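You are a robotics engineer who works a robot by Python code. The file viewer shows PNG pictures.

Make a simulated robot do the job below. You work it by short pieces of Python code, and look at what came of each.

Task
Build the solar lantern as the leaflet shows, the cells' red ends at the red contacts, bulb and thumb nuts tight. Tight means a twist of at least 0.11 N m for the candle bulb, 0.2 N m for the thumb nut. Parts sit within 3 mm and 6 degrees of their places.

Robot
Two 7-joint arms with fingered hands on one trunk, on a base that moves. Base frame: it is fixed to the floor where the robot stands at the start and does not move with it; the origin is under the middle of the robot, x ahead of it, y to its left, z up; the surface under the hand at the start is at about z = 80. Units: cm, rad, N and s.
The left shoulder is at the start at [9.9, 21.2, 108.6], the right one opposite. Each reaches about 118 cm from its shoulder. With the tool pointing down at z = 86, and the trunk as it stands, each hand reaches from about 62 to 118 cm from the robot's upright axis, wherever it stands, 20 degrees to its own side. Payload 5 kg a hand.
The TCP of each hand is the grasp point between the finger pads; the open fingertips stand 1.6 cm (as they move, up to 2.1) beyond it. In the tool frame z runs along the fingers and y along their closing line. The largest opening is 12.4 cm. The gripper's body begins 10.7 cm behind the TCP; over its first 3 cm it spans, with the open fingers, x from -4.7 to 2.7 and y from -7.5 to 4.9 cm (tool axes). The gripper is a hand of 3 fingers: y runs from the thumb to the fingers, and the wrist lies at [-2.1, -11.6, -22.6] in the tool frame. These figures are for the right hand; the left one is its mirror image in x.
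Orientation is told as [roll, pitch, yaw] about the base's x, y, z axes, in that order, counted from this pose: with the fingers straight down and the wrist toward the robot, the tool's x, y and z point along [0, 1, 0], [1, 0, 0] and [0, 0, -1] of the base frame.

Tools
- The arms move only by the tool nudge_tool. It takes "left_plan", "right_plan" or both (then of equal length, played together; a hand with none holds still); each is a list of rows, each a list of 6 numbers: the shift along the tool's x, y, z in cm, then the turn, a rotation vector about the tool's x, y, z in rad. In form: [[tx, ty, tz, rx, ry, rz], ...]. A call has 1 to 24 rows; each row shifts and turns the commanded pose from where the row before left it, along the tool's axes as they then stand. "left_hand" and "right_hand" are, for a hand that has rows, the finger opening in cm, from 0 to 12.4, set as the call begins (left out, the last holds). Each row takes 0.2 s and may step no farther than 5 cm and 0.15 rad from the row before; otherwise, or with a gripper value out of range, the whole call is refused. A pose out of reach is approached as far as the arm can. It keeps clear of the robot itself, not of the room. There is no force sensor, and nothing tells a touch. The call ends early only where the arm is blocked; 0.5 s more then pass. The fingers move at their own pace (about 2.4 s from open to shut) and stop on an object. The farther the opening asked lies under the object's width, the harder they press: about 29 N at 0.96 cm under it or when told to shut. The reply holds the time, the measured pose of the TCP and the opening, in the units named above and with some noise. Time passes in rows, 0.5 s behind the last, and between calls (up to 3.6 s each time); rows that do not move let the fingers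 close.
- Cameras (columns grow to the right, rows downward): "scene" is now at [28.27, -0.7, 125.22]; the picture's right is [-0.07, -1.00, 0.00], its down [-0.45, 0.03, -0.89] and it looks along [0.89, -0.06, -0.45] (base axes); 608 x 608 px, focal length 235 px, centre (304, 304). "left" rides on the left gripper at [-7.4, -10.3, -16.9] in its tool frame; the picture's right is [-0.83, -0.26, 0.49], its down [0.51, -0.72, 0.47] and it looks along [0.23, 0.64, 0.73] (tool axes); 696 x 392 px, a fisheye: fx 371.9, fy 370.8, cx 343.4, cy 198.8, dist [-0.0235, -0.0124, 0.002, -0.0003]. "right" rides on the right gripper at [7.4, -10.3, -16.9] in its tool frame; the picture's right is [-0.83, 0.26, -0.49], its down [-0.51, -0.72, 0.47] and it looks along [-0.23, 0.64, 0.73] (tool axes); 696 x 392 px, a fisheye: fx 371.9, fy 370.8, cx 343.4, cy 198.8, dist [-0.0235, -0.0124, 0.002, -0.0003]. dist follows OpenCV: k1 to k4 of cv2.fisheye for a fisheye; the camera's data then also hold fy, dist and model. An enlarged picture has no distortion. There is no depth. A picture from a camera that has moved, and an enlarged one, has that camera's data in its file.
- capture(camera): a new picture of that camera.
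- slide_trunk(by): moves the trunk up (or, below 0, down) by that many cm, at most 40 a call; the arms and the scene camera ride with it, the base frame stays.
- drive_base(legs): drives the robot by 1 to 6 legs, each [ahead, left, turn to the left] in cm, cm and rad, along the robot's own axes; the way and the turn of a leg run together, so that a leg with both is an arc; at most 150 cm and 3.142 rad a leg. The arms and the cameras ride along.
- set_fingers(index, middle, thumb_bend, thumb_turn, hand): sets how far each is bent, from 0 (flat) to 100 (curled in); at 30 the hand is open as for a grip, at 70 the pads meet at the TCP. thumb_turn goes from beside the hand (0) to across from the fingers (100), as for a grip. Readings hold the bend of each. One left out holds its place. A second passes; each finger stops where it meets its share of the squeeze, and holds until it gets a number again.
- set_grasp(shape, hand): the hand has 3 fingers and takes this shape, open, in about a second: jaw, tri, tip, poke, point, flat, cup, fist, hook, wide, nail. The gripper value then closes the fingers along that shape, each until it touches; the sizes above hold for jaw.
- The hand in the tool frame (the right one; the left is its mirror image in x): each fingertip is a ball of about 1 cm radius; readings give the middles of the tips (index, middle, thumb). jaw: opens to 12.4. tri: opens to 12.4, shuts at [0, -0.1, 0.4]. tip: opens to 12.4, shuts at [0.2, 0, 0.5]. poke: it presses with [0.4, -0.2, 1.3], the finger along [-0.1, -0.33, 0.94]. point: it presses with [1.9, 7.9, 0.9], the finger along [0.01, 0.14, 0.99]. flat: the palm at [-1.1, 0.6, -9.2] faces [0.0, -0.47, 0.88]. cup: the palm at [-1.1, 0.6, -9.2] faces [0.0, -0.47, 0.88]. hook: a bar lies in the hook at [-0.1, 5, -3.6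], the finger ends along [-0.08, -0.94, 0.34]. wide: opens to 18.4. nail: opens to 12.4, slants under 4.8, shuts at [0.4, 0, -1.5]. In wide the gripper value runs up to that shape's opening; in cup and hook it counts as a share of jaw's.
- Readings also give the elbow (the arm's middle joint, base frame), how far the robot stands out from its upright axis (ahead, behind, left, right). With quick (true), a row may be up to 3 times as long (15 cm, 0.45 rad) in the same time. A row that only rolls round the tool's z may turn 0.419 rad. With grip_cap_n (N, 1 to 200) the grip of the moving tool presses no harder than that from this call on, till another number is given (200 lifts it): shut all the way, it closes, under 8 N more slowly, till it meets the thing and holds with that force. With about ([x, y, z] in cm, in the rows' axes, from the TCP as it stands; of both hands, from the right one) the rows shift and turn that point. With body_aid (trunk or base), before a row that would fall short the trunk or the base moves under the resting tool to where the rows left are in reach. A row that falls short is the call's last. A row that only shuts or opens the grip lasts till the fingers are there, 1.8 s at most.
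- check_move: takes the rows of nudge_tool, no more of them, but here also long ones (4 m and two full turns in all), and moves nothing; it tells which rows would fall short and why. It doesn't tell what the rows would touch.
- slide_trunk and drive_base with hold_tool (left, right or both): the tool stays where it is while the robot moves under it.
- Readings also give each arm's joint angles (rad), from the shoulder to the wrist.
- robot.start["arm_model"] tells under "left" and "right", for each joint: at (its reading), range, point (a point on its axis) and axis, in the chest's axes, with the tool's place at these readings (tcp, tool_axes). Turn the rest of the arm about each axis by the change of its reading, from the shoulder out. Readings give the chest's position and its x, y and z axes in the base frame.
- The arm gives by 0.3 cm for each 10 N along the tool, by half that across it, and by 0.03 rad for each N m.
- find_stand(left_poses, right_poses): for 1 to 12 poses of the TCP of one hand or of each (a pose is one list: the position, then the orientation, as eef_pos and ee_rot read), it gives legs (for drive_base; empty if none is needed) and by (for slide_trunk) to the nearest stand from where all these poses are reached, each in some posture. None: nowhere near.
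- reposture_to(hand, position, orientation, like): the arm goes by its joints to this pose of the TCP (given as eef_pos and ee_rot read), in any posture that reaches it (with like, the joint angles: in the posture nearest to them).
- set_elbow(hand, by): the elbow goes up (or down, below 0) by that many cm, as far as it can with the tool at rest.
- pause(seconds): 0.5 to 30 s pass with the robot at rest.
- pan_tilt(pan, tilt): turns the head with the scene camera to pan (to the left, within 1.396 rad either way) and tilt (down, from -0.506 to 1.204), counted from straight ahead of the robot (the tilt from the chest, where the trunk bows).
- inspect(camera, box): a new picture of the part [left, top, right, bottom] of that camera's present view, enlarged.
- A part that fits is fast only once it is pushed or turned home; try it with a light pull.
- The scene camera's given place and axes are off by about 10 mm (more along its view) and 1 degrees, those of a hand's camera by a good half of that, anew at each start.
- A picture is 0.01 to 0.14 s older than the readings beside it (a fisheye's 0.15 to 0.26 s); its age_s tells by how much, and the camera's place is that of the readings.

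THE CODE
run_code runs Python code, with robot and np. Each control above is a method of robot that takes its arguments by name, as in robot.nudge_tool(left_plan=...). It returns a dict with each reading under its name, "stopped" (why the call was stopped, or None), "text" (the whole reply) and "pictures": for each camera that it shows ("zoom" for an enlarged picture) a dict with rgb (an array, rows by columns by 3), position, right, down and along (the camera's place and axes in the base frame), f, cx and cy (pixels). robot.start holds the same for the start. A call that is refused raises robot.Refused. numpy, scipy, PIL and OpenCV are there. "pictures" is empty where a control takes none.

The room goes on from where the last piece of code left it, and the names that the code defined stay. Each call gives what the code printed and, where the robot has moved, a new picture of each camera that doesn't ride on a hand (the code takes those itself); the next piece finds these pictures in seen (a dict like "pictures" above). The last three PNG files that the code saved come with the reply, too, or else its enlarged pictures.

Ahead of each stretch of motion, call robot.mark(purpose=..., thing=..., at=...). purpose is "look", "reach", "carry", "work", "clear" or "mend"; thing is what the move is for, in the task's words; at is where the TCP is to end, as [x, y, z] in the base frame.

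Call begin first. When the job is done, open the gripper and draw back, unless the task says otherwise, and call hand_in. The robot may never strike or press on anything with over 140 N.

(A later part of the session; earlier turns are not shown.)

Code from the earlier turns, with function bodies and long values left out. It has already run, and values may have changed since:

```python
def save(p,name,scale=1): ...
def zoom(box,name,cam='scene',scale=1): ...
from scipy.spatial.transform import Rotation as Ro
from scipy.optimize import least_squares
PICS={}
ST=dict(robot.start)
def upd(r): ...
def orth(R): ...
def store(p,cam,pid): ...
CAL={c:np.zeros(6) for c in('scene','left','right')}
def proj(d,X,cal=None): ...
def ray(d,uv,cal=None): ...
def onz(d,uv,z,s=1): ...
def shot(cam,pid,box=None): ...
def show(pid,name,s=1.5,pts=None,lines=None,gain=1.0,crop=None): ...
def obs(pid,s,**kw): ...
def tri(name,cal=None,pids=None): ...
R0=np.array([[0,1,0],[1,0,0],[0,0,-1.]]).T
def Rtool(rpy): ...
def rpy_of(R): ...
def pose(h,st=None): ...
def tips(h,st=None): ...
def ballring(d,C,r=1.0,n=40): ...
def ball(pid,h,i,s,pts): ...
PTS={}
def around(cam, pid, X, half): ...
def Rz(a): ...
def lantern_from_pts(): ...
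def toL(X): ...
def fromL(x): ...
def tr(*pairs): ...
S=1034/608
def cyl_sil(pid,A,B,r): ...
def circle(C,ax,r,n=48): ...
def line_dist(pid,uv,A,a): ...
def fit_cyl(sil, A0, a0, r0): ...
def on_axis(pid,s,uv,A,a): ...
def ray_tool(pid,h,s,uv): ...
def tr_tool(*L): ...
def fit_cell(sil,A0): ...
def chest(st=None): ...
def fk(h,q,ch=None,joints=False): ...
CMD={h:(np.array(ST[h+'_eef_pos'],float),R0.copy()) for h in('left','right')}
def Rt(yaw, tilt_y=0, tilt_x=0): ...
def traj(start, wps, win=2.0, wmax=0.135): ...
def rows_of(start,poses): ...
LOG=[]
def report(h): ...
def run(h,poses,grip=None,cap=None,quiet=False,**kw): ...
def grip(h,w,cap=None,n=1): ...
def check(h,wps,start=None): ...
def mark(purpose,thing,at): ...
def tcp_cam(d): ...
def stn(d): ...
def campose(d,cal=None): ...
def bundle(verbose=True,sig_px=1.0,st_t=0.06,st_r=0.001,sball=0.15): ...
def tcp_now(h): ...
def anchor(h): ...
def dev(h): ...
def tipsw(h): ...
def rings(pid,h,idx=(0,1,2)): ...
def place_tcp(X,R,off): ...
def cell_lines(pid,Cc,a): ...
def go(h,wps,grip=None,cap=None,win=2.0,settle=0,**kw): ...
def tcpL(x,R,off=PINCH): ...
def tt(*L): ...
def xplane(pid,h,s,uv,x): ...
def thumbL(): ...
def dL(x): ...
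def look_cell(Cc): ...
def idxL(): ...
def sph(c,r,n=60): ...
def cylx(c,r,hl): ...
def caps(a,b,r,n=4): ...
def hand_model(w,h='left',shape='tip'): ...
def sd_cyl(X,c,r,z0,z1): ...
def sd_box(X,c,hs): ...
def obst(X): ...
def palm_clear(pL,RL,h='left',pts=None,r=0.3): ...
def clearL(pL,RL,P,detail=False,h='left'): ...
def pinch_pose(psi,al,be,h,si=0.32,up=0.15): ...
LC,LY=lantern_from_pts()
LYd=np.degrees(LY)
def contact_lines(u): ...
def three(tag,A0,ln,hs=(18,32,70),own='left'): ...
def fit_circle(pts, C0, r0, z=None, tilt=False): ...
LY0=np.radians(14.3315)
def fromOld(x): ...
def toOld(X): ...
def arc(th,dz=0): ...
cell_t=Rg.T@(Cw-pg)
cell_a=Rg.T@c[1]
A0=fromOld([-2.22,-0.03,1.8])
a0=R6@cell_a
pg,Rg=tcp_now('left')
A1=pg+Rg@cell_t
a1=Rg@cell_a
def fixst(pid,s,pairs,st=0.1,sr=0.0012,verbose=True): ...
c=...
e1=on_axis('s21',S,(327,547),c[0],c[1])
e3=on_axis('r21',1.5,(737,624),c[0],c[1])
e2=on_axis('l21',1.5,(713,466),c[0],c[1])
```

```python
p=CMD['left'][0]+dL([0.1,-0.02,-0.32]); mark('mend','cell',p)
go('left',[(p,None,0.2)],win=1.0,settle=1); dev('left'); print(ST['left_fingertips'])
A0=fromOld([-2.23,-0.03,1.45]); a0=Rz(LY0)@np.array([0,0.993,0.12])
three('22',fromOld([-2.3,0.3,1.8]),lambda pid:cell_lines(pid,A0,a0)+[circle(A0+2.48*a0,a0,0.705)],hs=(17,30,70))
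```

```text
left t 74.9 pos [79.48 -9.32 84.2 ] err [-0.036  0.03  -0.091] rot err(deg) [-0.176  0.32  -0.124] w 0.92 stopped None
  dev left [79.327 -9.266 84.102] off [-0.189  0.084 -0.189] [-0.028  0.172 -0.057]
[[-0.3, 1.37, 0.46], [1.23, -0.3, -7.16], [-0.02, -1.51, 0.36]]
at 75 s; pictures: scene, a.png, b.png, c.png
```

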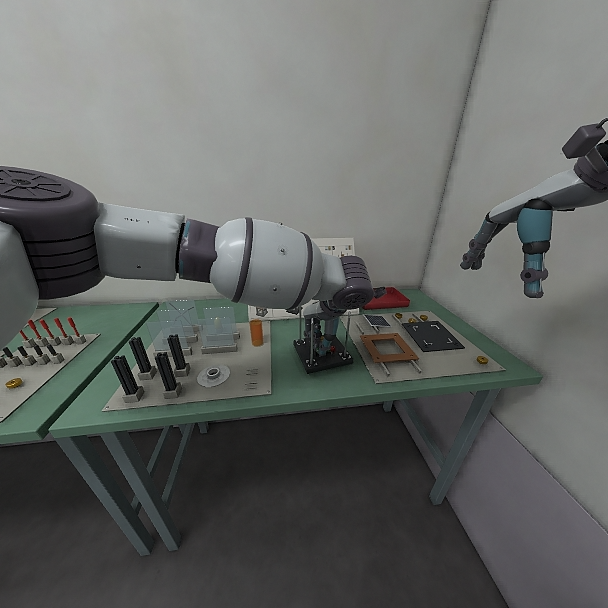

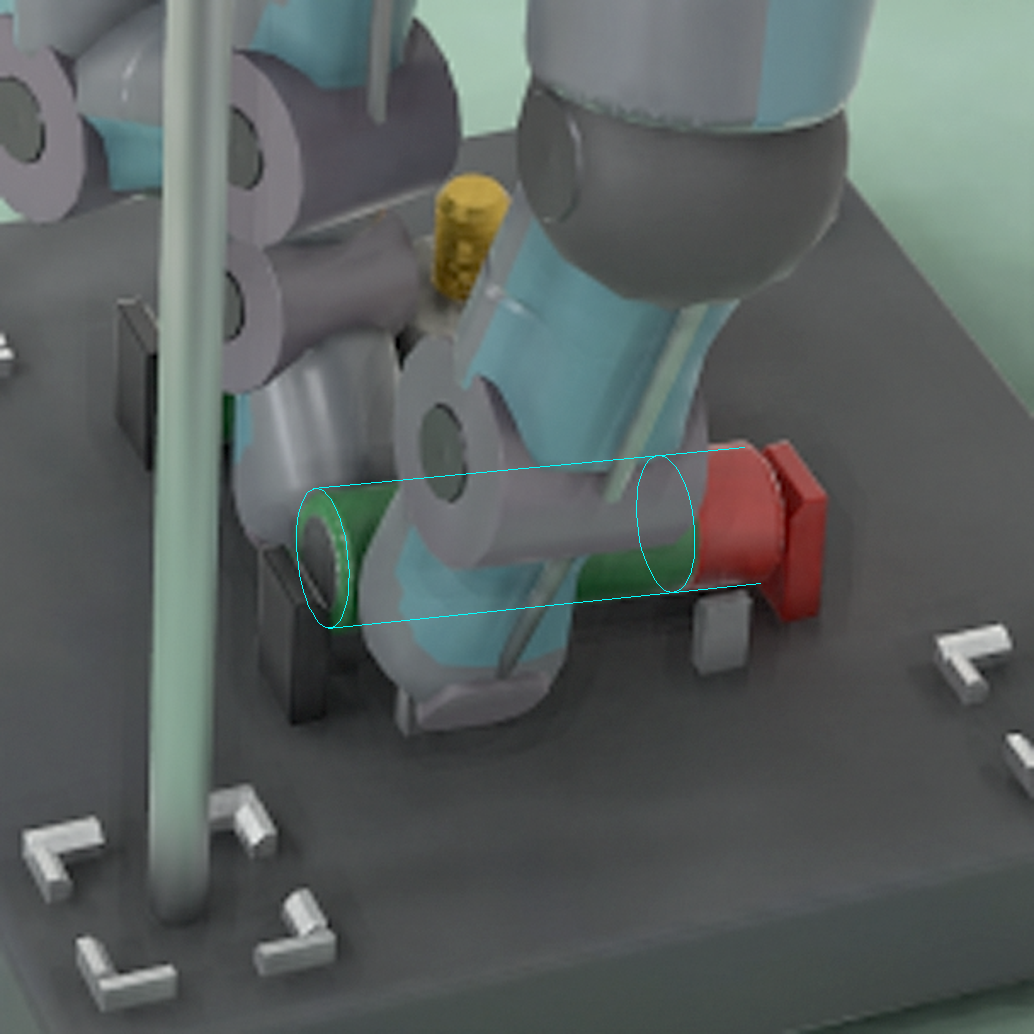

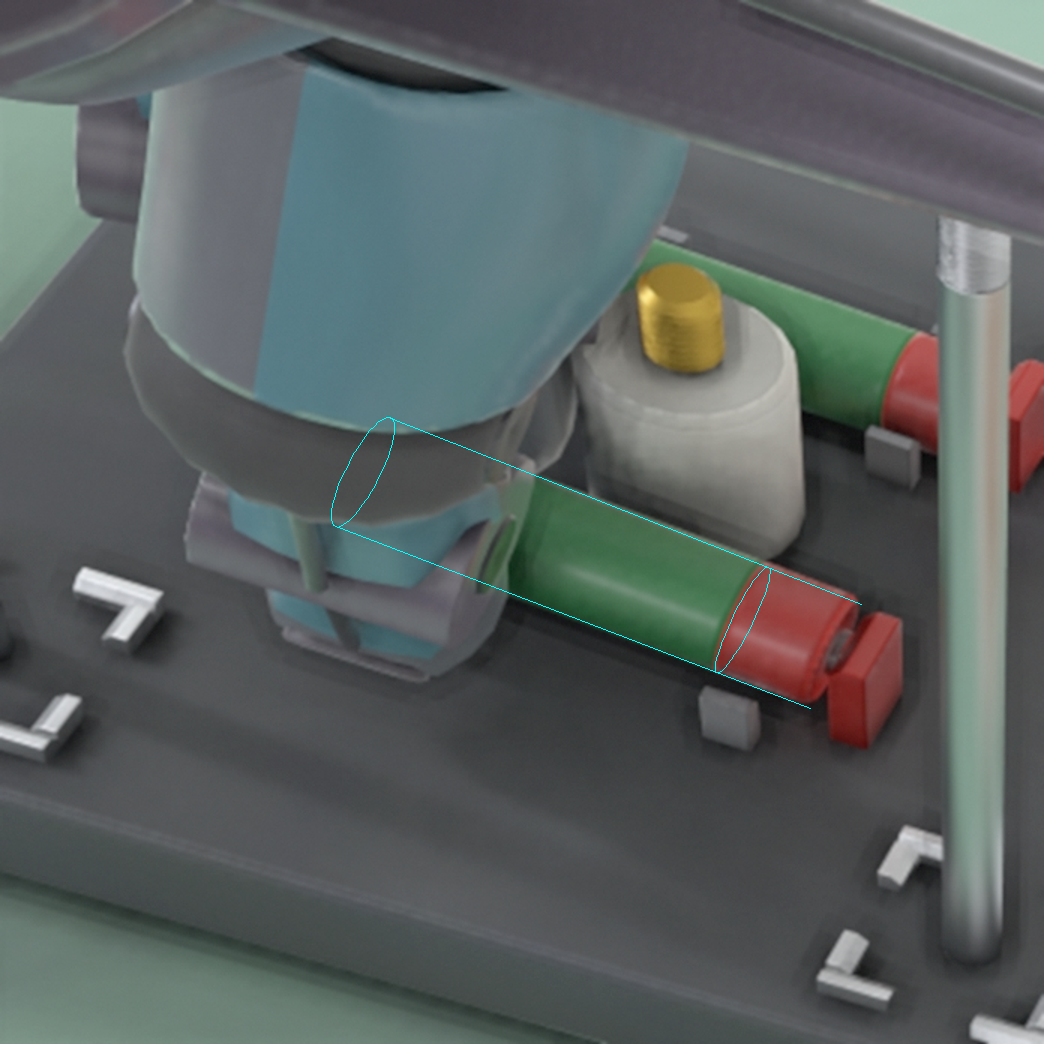

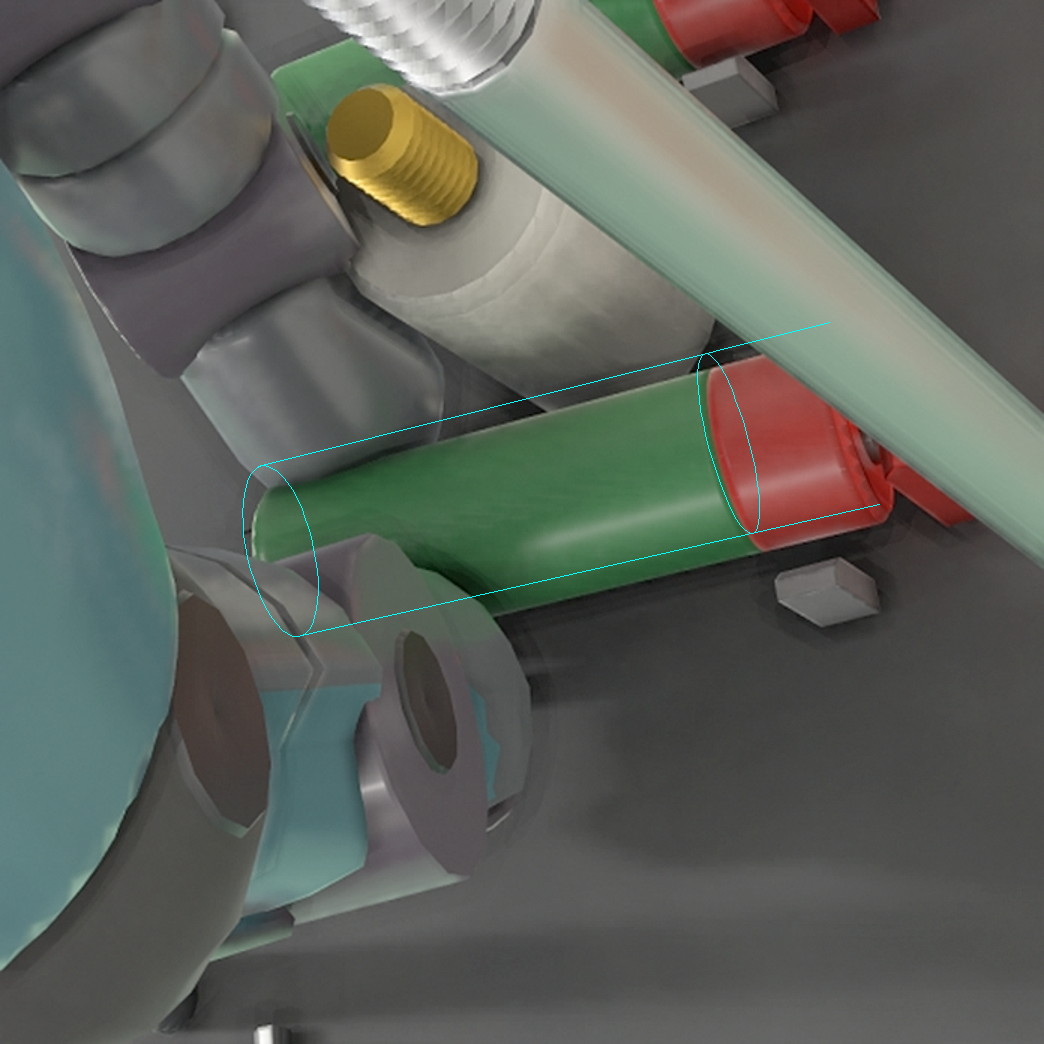

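```python
# best guess of the true pose: undo the noisy re-anchorings, keep the mean offset of all readings
CMD['left']=(CMD['left'][0]+np.array([-0.047,-0.05,-0.13]),Ro.from_rotvec(np.radians([-0.05,0.13,0.05])).as_matrix()@CMD['left'][1])
p0,Rc=CMD['left']; mark('mend','cell',p0)
grip('left',1.9,cap=20)
three('23',fromOld([-2.3,0.3,1.8]),lambda pid:None,hs=(17,30,70))
```

```text
left t 76.4 pos [79.43 -9.4  84.25] err [-0.039 -0.     0.089] rot err(deg) [-0.127  0.19  -0.174] w 1.81 stopped None
  tips [[-0.23, 1.93, 0.54], [1.29, -0.35, -7.05], [0.03, -1.95, 0.28]] bend [62.0, 100.0, 64.0, 100.0]
at 76 s; pictures: scene, a.png, b.png, c.png
```

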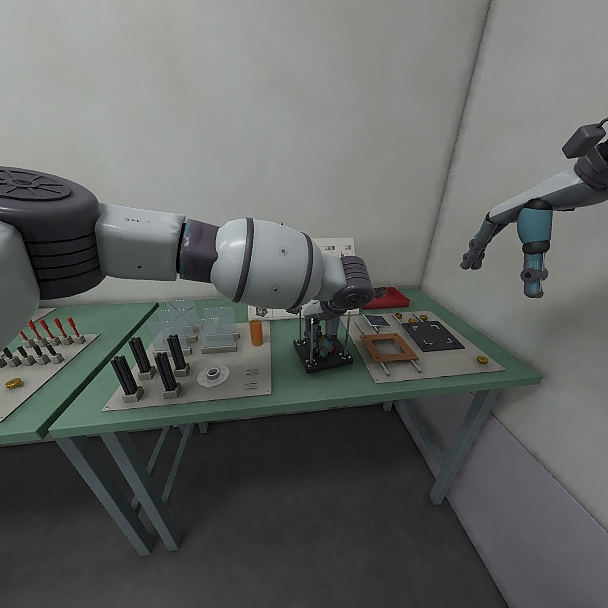

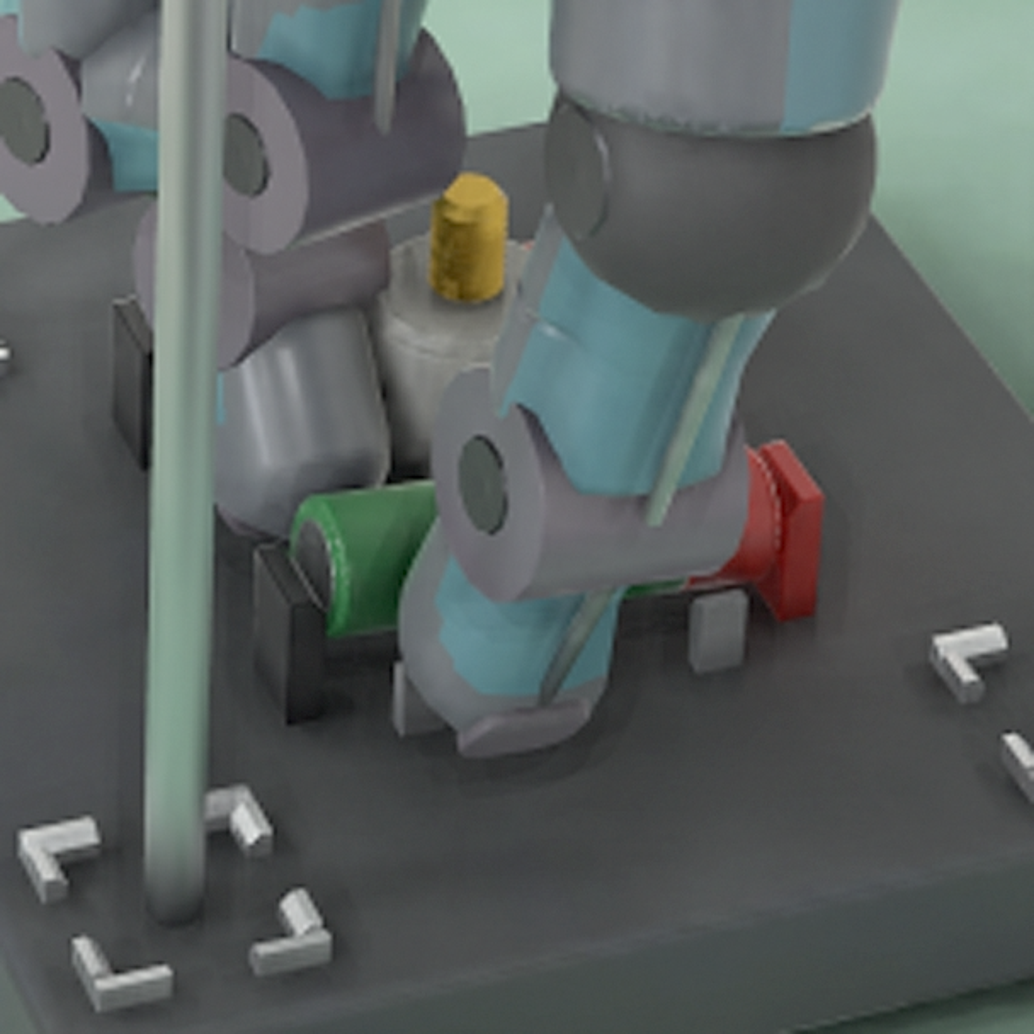

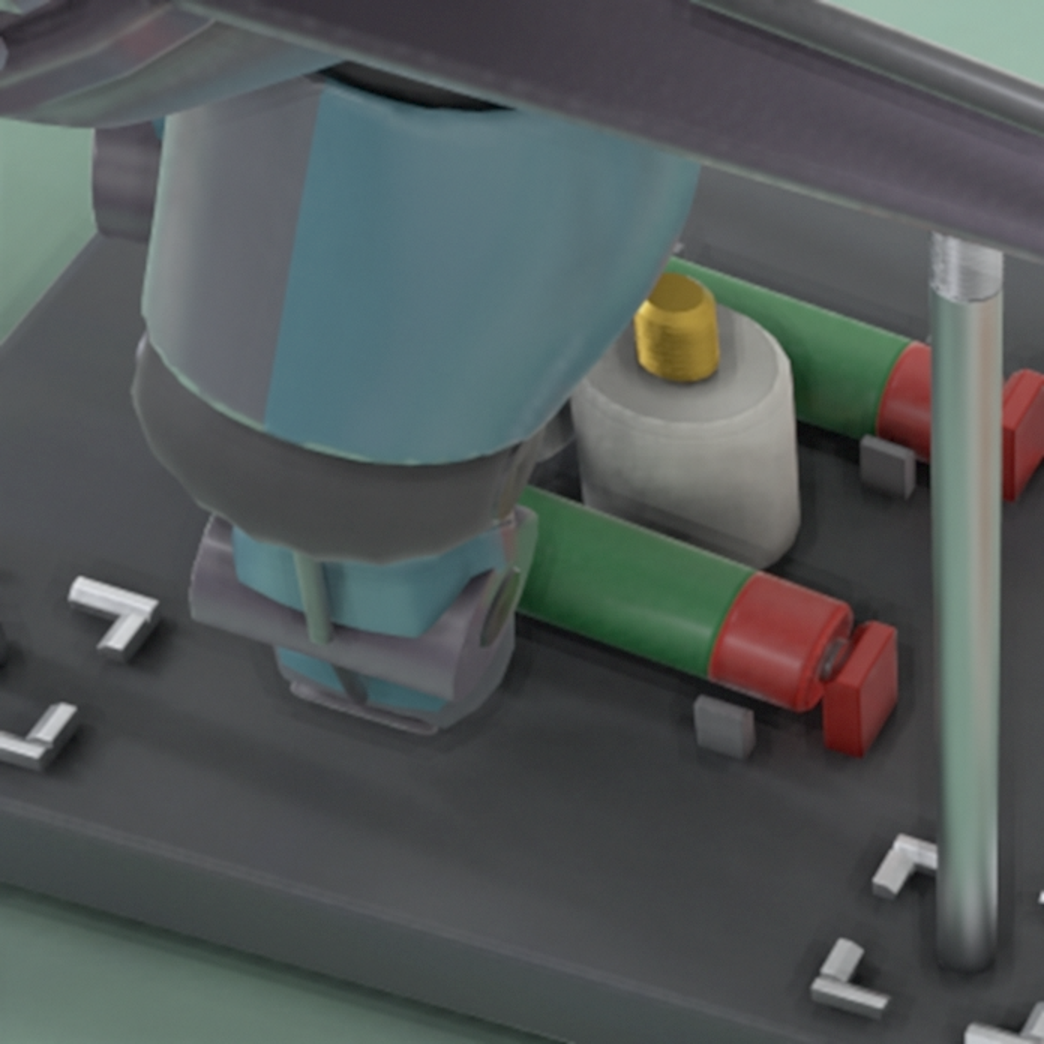

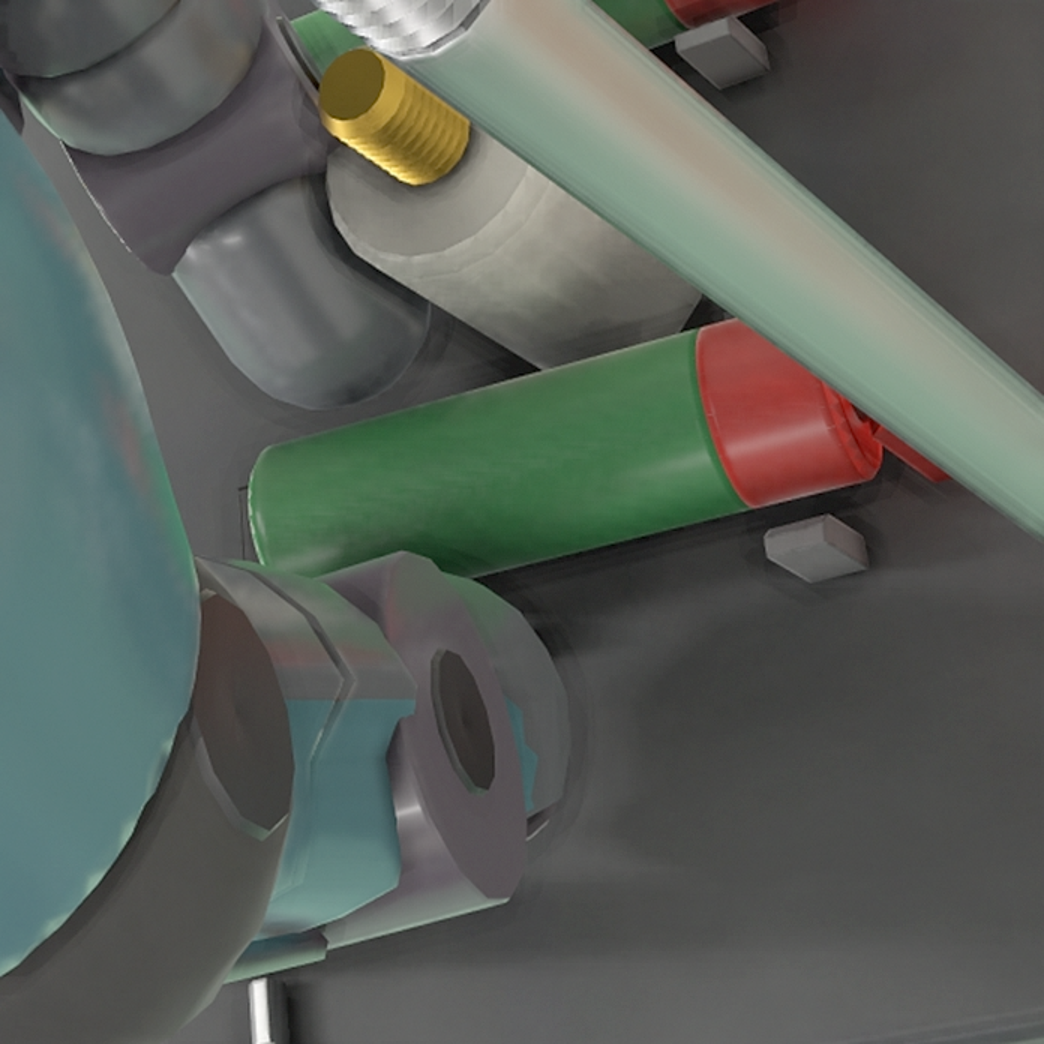

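```python
print({k:v for k,v in ST.items() if k not in('text','pictures','arm_model')})
Cc=fromL([-2.23,0,1.4])
three('p0',Cc,lambda pid:None)
```

```text
{'stopped': None, 'time_s': 76.4, 'left_eef_pos': [79.43, -9.4, 84.25], 'left_ee_rot': [0.049, 0.05, 0.497], 'left_width': 1.81, 'left_shape': 'tip', 'left_bend': [62.0, 100.0, 64.0, 100.0], 'left_fingertips': [[-0.23, 1.93, 0.54], [1.29, -0.35, -7.05], [0.03, -1.95, 0.28]], 'left_joint angles': [2.468, 0.188, -1.923, 1.604, 1.265, -1.499, 1.916], 'left_elbow': [56.1, 26.72, 119.64], 'right_eef_pos': [65.74, -39.9, 110.05], 'right_ee_rot': [0.0, -0.001, -0.001], 'right_width': 12.39, 'right_shape': 'jaw', 'right_bend': [30.0, 30.0, 30.0, 97.0], 'right_fingertips': [[0.94, 7.16, 0.38], [-1.63, 7.19, 0.45], [-0.08, -7.17, 0.18]], 'right_joint angles': [0.576, 2.082, 0.298, 2.033, 1.745, -0.995, 0.665], 'right_elbow': [14.49, -62.52, 132.39], 'trunk travel left (down, up)': [-27.5, 28.8], 'robot x, y, heading': [-0.17, -0.19, -0.003], 'stands out': [85.7, 29.8, 34.9, 72.0], 'chest position': [8.38, -0.0, 109.49], 'chest axes': [[0.806, 0.0, -0.5919], [0.0, 1.0, 0.0], [0.5919, 0.0, 0.806]], 'head pan, tilt': [-0.066, 0.468], "left joints allow a turn about the tool's z of": [4.189, -1.571]}
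at 76 s; pictures: a.png, b.png, c.png
```

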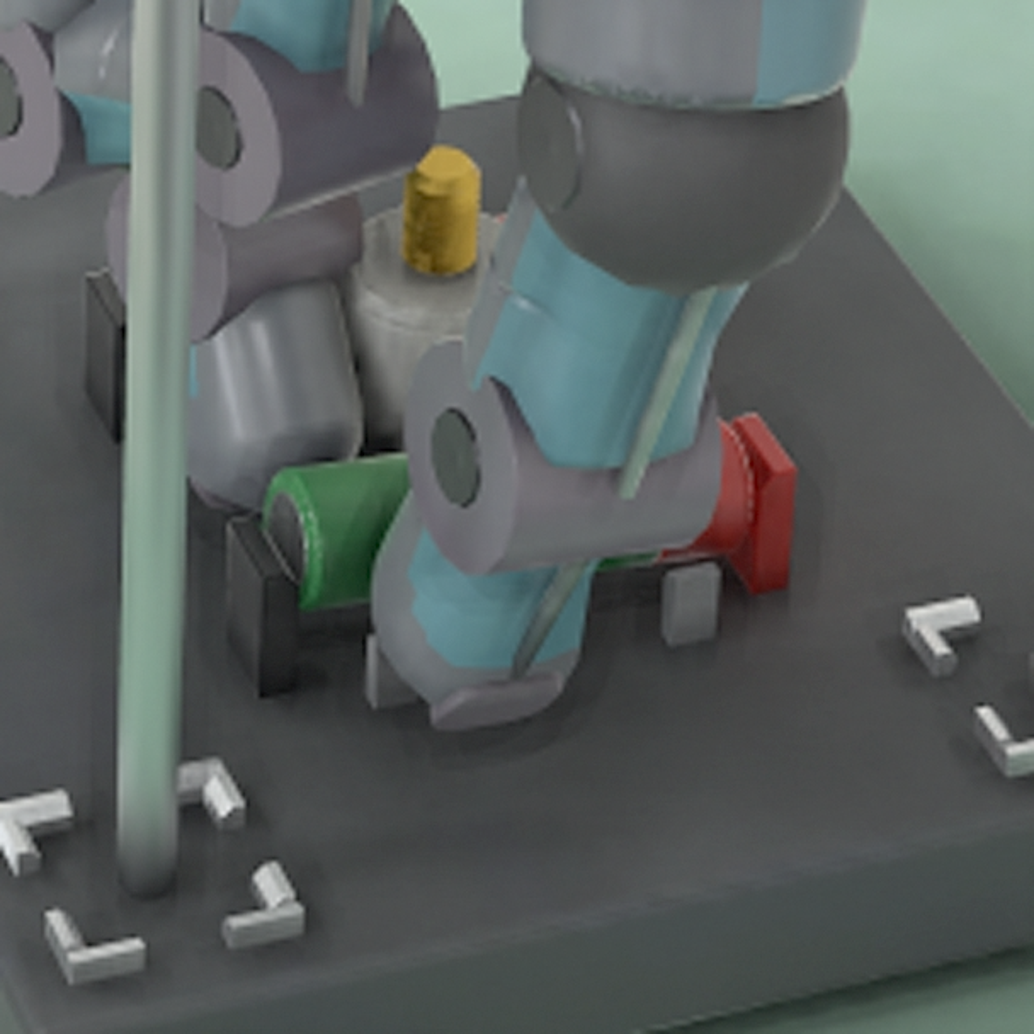

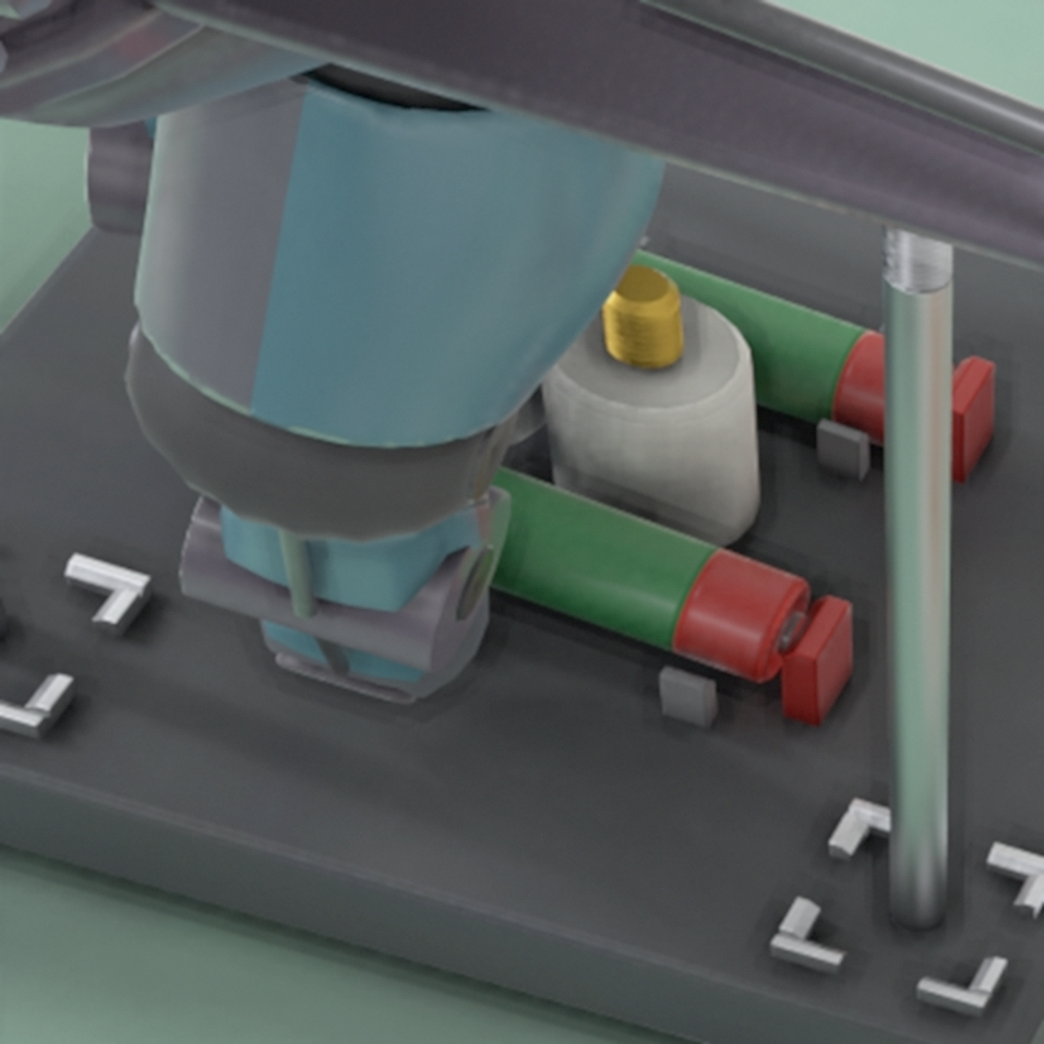

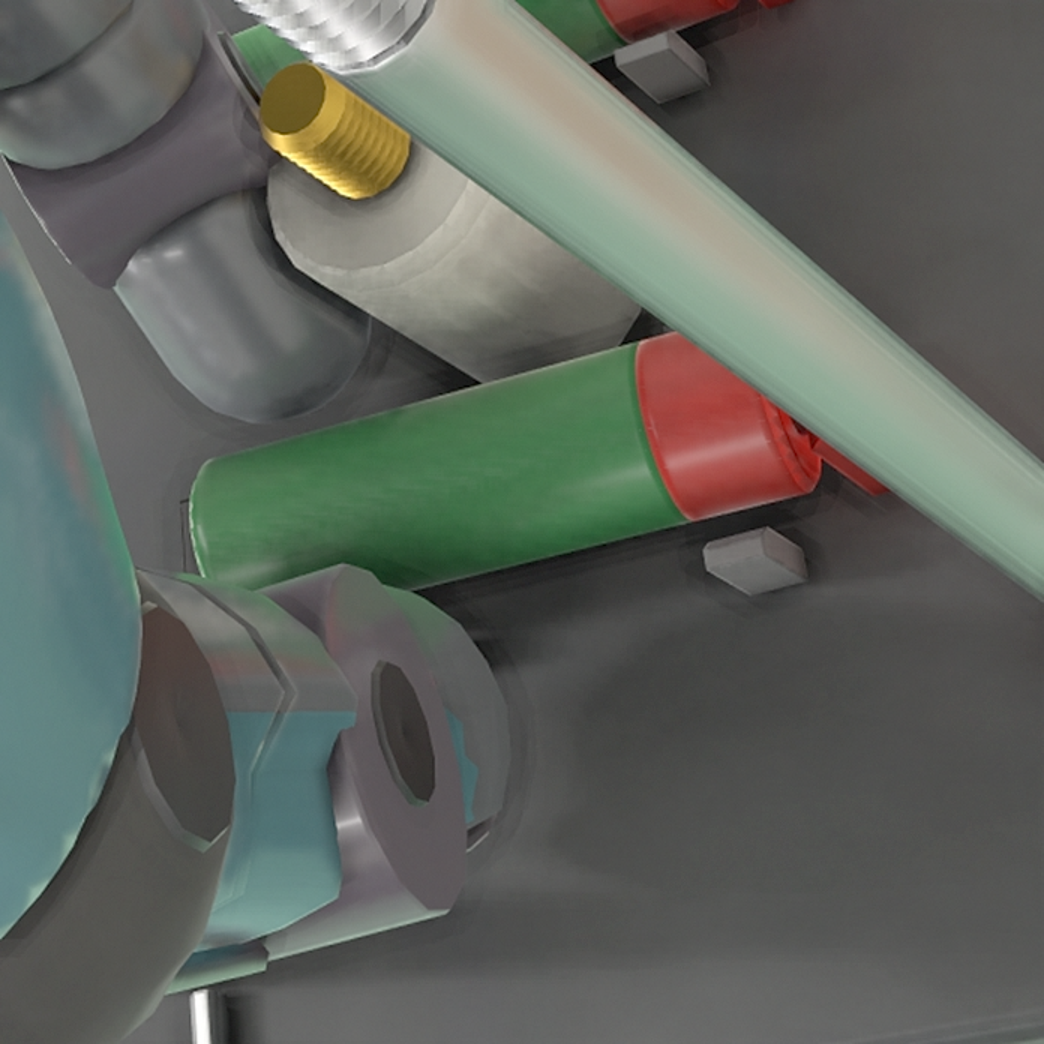

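```python
print(toL(CMD['left'][0]),toOld(CMD['left'][0]))
for i,(h,c,s) in enumerate(LOG[-14:]):
    if h=='left':
        e=Ro.from_matrix(Rz(LY).T@c[1]@R0.T).as_euler('xyz',degrees=True)
        print(np.round(toL(c[0]),2),np.round(e,1),s['left_width'],s['time_s'])
for psi in(0,3,6,10):
  for v in (0.3,0.5,0.8):
    RL=Rt(psi,3,0); P=hand_model(2.6)
    p=np.array([0.05,v,2.6])
    print(psi,v,clearL(p,RL,P,True))
```

```text
[-2.183  1.729  2.158] [-2.169  1.722  2.225]
[2.19 0.07 2.84] [ 13.5   0.  -90. ] 5.75 53.4
[ 2.21 -0.11  4.26] [ 13.5   0.  -90. ] 5.79 54.3
[ 2.21 -0.11  2.61] [ 13.5   0.  -90. ] 1.49 57.5
[ 2.33 -0.11  2.31] [ 13.5   0.  -90. ] 1.24 58.4
[-2.21  1.75  7.25] [ 3.5  5.  15.3] 2.27 63.7
[-2.21  1.75  5.13] [ 3.5  5.  15.3] 2.27 64.8
[-2.19  1.74  2.52] [ 3.5  2.  15.1] 2.27 66.1
[-2.02  1.69  2.42] [ 3.5  2.  15.1] 2.27 66.6
[-2.02  1.69  2.42] [ 3.5  2.  15.1] 0.97 68.1
[-2.02  1.81  4.92] [ 3.5  2.  15.1] 0.9 69.7
[-2.82  1.56  3.05] [ 3.5  2.3 22.1] 0.93 72.1
[-2.22  1.79  2.61] [ 2.8  2.5 14.3] 0.93 74.0
[-2.12  1.77  2.29] [ 2.8  2.5 14.3] 0.92 74.9
[-2.18  1.73  2.16] [ 2.8  2.6 14.3] 1.81 76.4
0 0.3 {'itip': (0.25, 'socket'), 'idist': (0.37, 'socket'), 'iprox': (1.29, 'socket'), 'ttip': (0.15, 'socket'), 'tdist': (0.27, 'socket'), 'tbase': (1.85, 'rod'), 'mid': (1.36, 'socket'), 'palm': (0.27, 'rod')}
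0 0.5 {'itip': (0.28, 'socket'), 'idist': (0.36, 'socket'), 'iprox': (1.29, 'socket'), 'ttip': (0.19, 'socket'), 'tdist': (0.28, 'socket'), 'tbase': (2.04, 'rod'), 'mid': (1.4, 'socket'), 'palm': (0.07, 'rod')}
0 0.8 {'itip': (0.34, 'socket'), 'idist': (0.39, 'socket'), 'iprox': (1.33, 'socket'), 'ttip': (0.29, 'socket'), 'tdist': (0.33, 'socket'), 'tbase': (2.33, 'rod'), 'mid': (1.49, 'socket'), 'palm': (-0.21, 'rod')}
3 0.3 {'itip': (0.27, 'socket'), 'idist': (0.39, 'socket'), 'iprox': (1.3, 'socket'), 'ttip': (0.13, 'socket'), 'tdist': (0.26, 'socket'), 'tbase': (1.69, 'rod'), 'mid': (1.36, 'socket'), 'palm': (0.01, 'rod')}
3 0.5 {'itip': (0.3, 'socket'), 'idist': (0.39, 'socket'), 'iprox': (1.32, 'socket'), 'ttip': (0.16, 'socket'), 'tdist': (0.25, 'socket'), 'tbase': (1.88, 'rod'), 'mid': (1.4, 'socket'), 'palm': (-0.02, 'rod')}
3 0.8 {'itip': (0.38, 'socket'), 'idist': (0.44, 'socket'), 'iprox': (1.37, 'socket'), 'ttip': (0.25, 'socket'), 'tdist': (0.29, 'socket'), 'tbase': (2.16, 'rod'), 'mid': (1.31, 'rod'), 'palm': (-0.04, 'rod')}
6 0.3 {'itip': (0.29, 'socket'), 'idist': (0.41, 'socket'), 'iprox': (1.32, 'socket'), 'ttip': (0.11, 'socket'), 'tdist': (0.24, 'socket'), 'tbase': (1.53, 'rod'), 'mid': (1.36, 'socket'), 'palm': (0.21, 'rod')}
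6 0.5 {'itip': (0.33, 'socket'), 'idist': (0.41, 'socket'), 'iprox': (1.34, 'socket'), 'ttip': (0.14, 'socket'), 'tdist': (0.22, 'socket'), 'tbase': (1.72, 'rod'), 'mid': (1.4, 'socket'), 'palm': (0.19, 'rod')}
6 0.8 {'itip': (0.42, 'socket'), 'idist': (0.48, 'socket'), 'iprox': (1.41, 'socket'), 'ttip': (0.21, 'socket'), 'tdist': (0.25, 'socket'), 'tbase': (2.01, 'rod'), 'mid': (1.14, 'rod'), 'palm': (0.16, 'rod')}
10 0.3 {'itip': (0.31, 'socket'), 'idist': (0.43, 'socket'), 'iprox': (1.34, 'socket'), 'ttip': (0.09, 'socket'), 'tdist': (0.22, 'socket'), 'tbase': (1.35, 'rod'), 'mid': (1.37, 'socket'), 'palm': (0.49, 'rod')}
10 0.5 {'itip': (0.36, 'socket'), 'idist': (0.45, 'socket'), 'iprox': (1.38, 'socket'), 'ttip': (0.1, 'socket'), 'tdist': (0.19, 'socket'), 'tbase': (1.52, 'rod'), 'mid': (1.25, 'rod'), 'palm': (0.46, 'rod')}
10 0.8 {'itip': (0.47, 'socket'), 'idist': (0.53, 'socket'), 'iprox': (1.46, 'socket'), 'ttip': (0.15, 'socket'), 'tdist': (0.19, 'socket'), 'tbase': (1.8, 'rod'), 'mid': (1.01, 'rod'), 'palm': (0.4, 'rod')}
at 76 s; pictures: none, as the robot has not moved
```

```python
def pathclear(h,wps,w,win=2.0,shape='tip'):
    ps=traj(CMD[h],wps,win); P=hand_model(w,h,shape)
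    for p,R in ps:
        d=clearL(toOld(p),Rz(LY0).T@R,P,True,h); k=min(d,key=lambda k:d[k][0]); print(np.round(toL(p),2),k,d[k],'palm',d['palm'][0])
Rp=Rt(LYd+8,3,0)
p0=CMD['left'][0]
wps=[(p0+[0,0,2.7],None,1.5),(fromL([0,0.4,5.0]),Rp,1.2),(fromL([0,0.4,4.0]),None,0.8),(fromL([0,0.4,2.35]),None,0.4)]
pathclear('left',wps,2.6,1.5)
```

```text
[-2.18  1.73  2.65] palm (-0.12, 'rod') palm -0.12
[-2.17  1.72  3.98] itip (0.13, 'socket') palm 1.21
[-1.73  1.45  4.83] itip (0.51, 'socket') palm 1.8
[-0.77  0.87  4.95] itip (0.52, 'socket') palm 1.04
[-0.09  0.45  4.74] palm (0.53, 'rod') palm 0.53
[0.  0.4 4.1] ttip (0.36, 'socket') palm 0.52
[0.   0.4  3.62] ttip (0.22, 'socket') palm 0.46
[0.   0.4  3.23] ttip (0.14, 'socket') palm 0.38
[0.   0.4  2.84] ttip (0.14, 'socket') palm 0.38
[0.   0.4  2.48] ttip (0.14, 'socket') palm 0.38
[-0.    0.4   2.35] ttip (0.14, 'socket') palm 0.38
at 76 s; pictures: none, as the robot has not moved
```

```python
mark('work','cell',fromL([0,0.4,2.35]))
go('left',wps,grip=2.6,cap=40,win=1.5,settle=2)
dev('left')
three('p1',fromL([-2.23,0,1.0]),lambda pid:cell_lines(pid,fromL([-2.23,0,0.71]),dL([0,1,0])))
print(toL(tipsw('left')))
```

```text
left t 79.5 pos [ 81.9  -10.2   85.06] err [-0.013 -0.052  0.708] rot err(deg) [-0.082 -0.157 -0.145] w 2.52 stopped None
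  dev left [ 81.74  -10.338  85.146] off [-0.173 -0.191  0.793] [-0.01  -0.328 -0.109]
[[ 2.025  0.429  2.708]
 [-0.872  1.21   8.89 ]
 [-2.619 -0.004  2.714]]
at 80 s; pictures: scene, a.png, b.png, c.png
```

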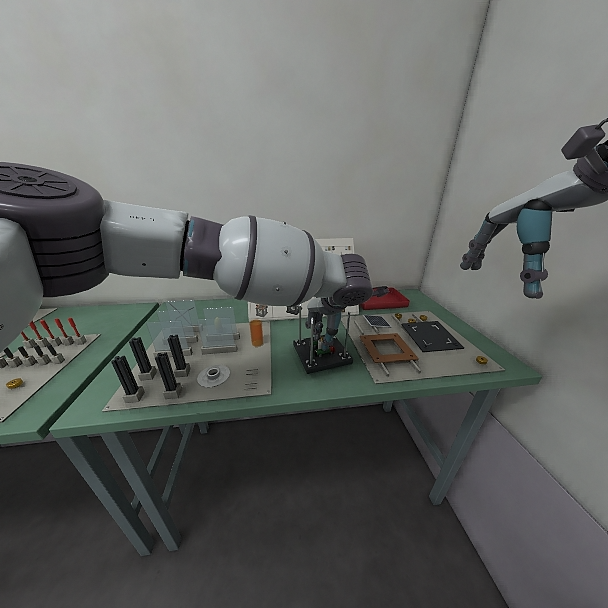

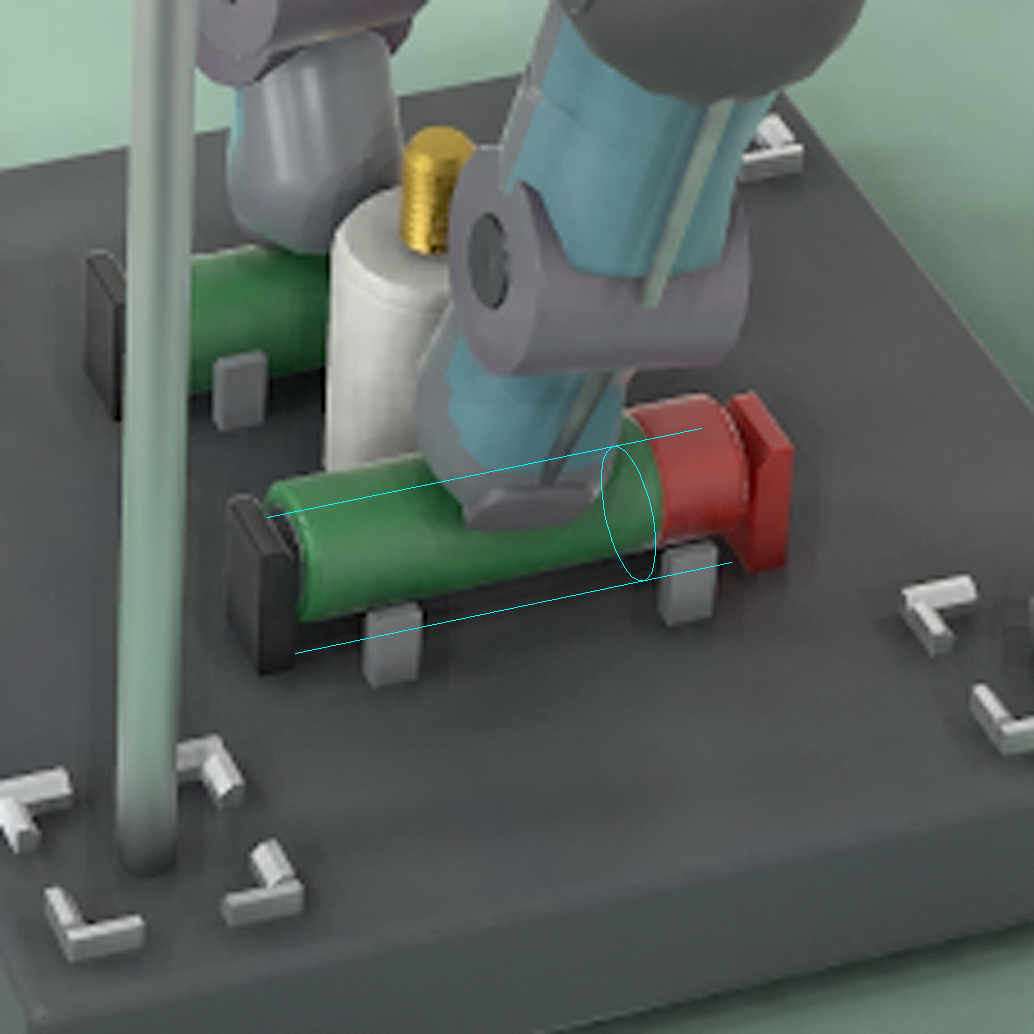

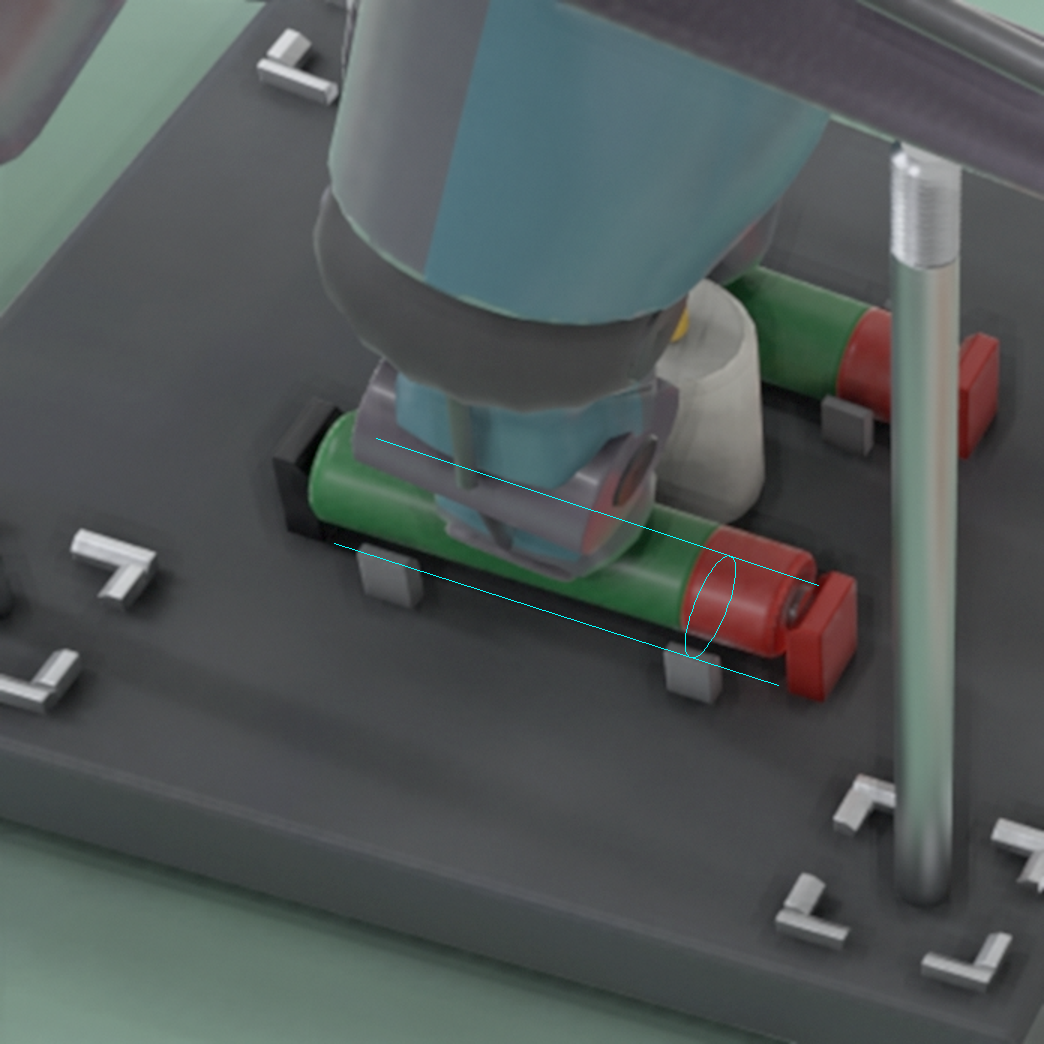

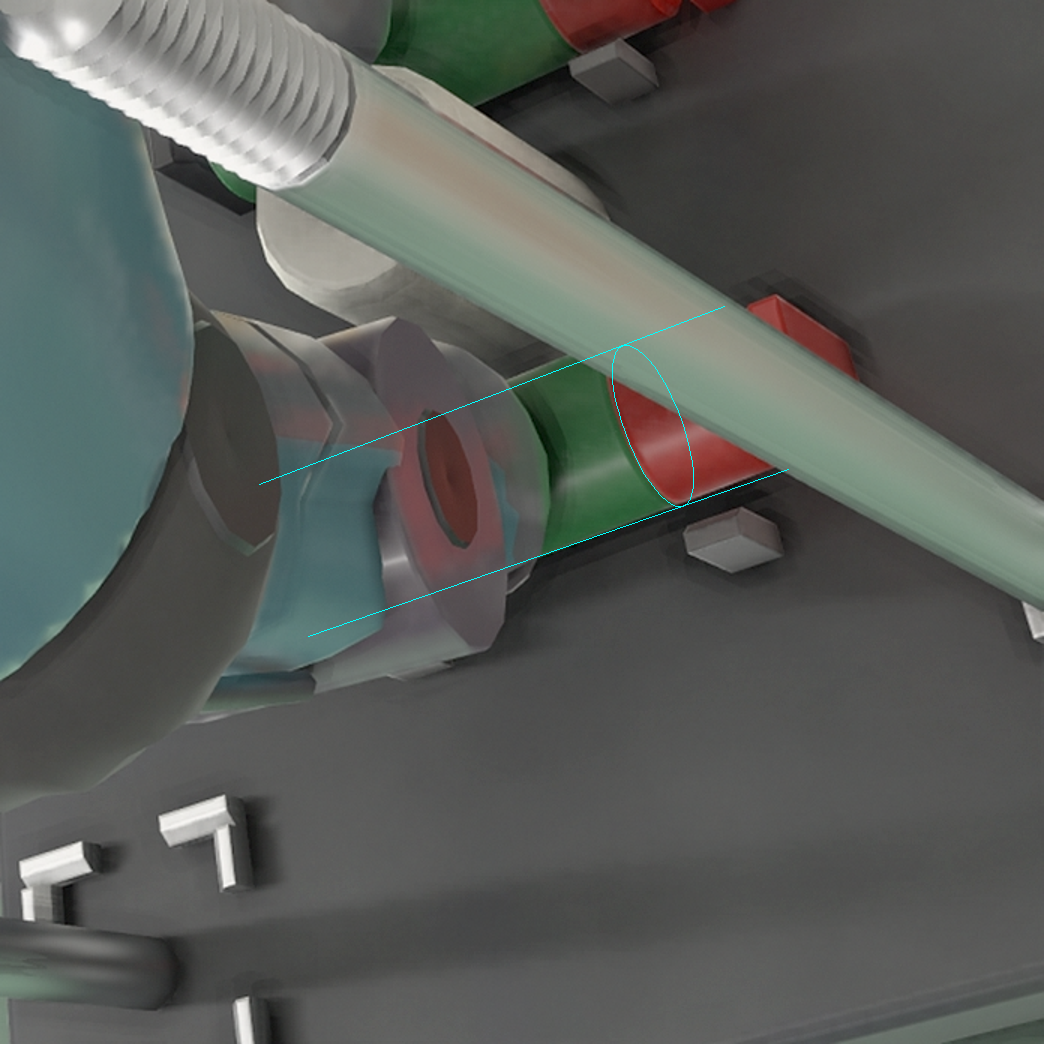

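```python
for h,c,s in LOG[-14:]:
    p,R=pose('left',s); T=p+np.array(s['left_fingertips'])@R.T
    print(s['time_s'],np.round(toL(p)-toL(c[0]),2),np.round(toL(T[[0,2]]),2).tolist(),s['left_bend'])
Cf=fromL([2.27,0,0.71]); a=dL([0,1,0])
ln=lambda pid:cell_lines(pid,Cf,a)+cell_lines(pid,fromL([-2.23,0,1.15]),a)+rings(pid,'left',(0,2))+contact_lines(-2.23)+contact_lines(2.27)
around('scene','sp2',fromL([0,0,1.5]),18); show('sp2','a.png',s=1.7,gain=1.4,lines=ln('sp2'))
around('right','rp2',fromL([0,0,1.5]),30); show('rp2','b.png',s=1.5,gain=1.4,lines=ln('rp2'))
around('left','lp2',fromL([0,0,1.5]),80); show('lp2','c.png',s=1.5,gain=1.4,lines=ln('lp2'))
```

```text
54.3 [ 0.03  0.13 -0.28] [[2.41, -3.75, 3.45], [2.35, 4.01, 3.67]] [51.0, 93.0, 51.0, 100.0]
57.5 [-0.28  0.1   0.5 ] [[1.77, -1.55, 2.58], [1.94, 1.66, 2.81]] [65.0, 93.0, 66.0, 100.0]
58.4 [-0.4   0.08  0.79] [[1.91, -1.61, 2.59], [2.04, 1.65, 2.76]] [65.0, 93.0, 66.0, 100.0]
63.7 [-0.13  0.23 -0.12] [[-0.41, 2.34, 6.42], [-4.37, 1.37, 7.03]] [62.0, 93.0, 63.0, 100.0]
64.8 [-0.02  0.1  -0.14] [[-0.3, 2.2, 4.28], [-4.26, 1.23, 4.89]] [62.0, 93.0, 63.0, 100.0]
66.1 [-0.22  0.15 -0.  ] [[-0.45, 2.26, 1.88], [-4.43, 1.28, 2.34]] [62.0, 93.0, 63.0, 100.0]
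66.6 [-0.    0.11  0.1 ] [[-0.06, 2.16, 1.88], [-4.04, 1.18, 2.34]] [62.0, 93.0, 63.0, 100.0]
68.1 [-0.05  0.12  0.14] [[-0.79, 1.82, 1.99], [-3.56, 1.44, 2.27]] [67.0, 96.0, 67.0, 100.0]
69.7 [-0.09  0.09  0.06] [[-0.83, 1.91, 4.41], [-3.6, 1.54, 4.69]] [67.0, 100.0, 67.0, 100.0]
72.1 [-0.08 -0.01  0.05] [[-1.55, 1.81, 2.56], [-4.33, 1.01, 2.81]] [67.0, 100.0, 67.0, 100.0]
74.0 [-0.04  0.08 -0.12] [[-0.89, 1.93, 1.94], [-3.61, 1.58, 2.21]] [66.0, 100.0, 67.0, 100.0]
74.9 [-0.03  0.04 -0.09] [[-0.78, 1.86, 1.66], [-3.63, 1.43, 1.91]] [67.0, 100.0, 67.0, 100.0]
76.4 [-0.04  0.01  0.09] [[-0.33, 2.01, 1.6], [-4.13, 1.3, 2.07]] [62.0, 100.0, 64.0, 100.0]
79.5 [-0.03 -0.05  0.71] [[2.21, 0.52, 2.61], [-2.43, 0.09, 2.64]] [61.0, 93.0, 62.0, 100.0]
at 80 s; pictures: a.png, b.png, c.png
```

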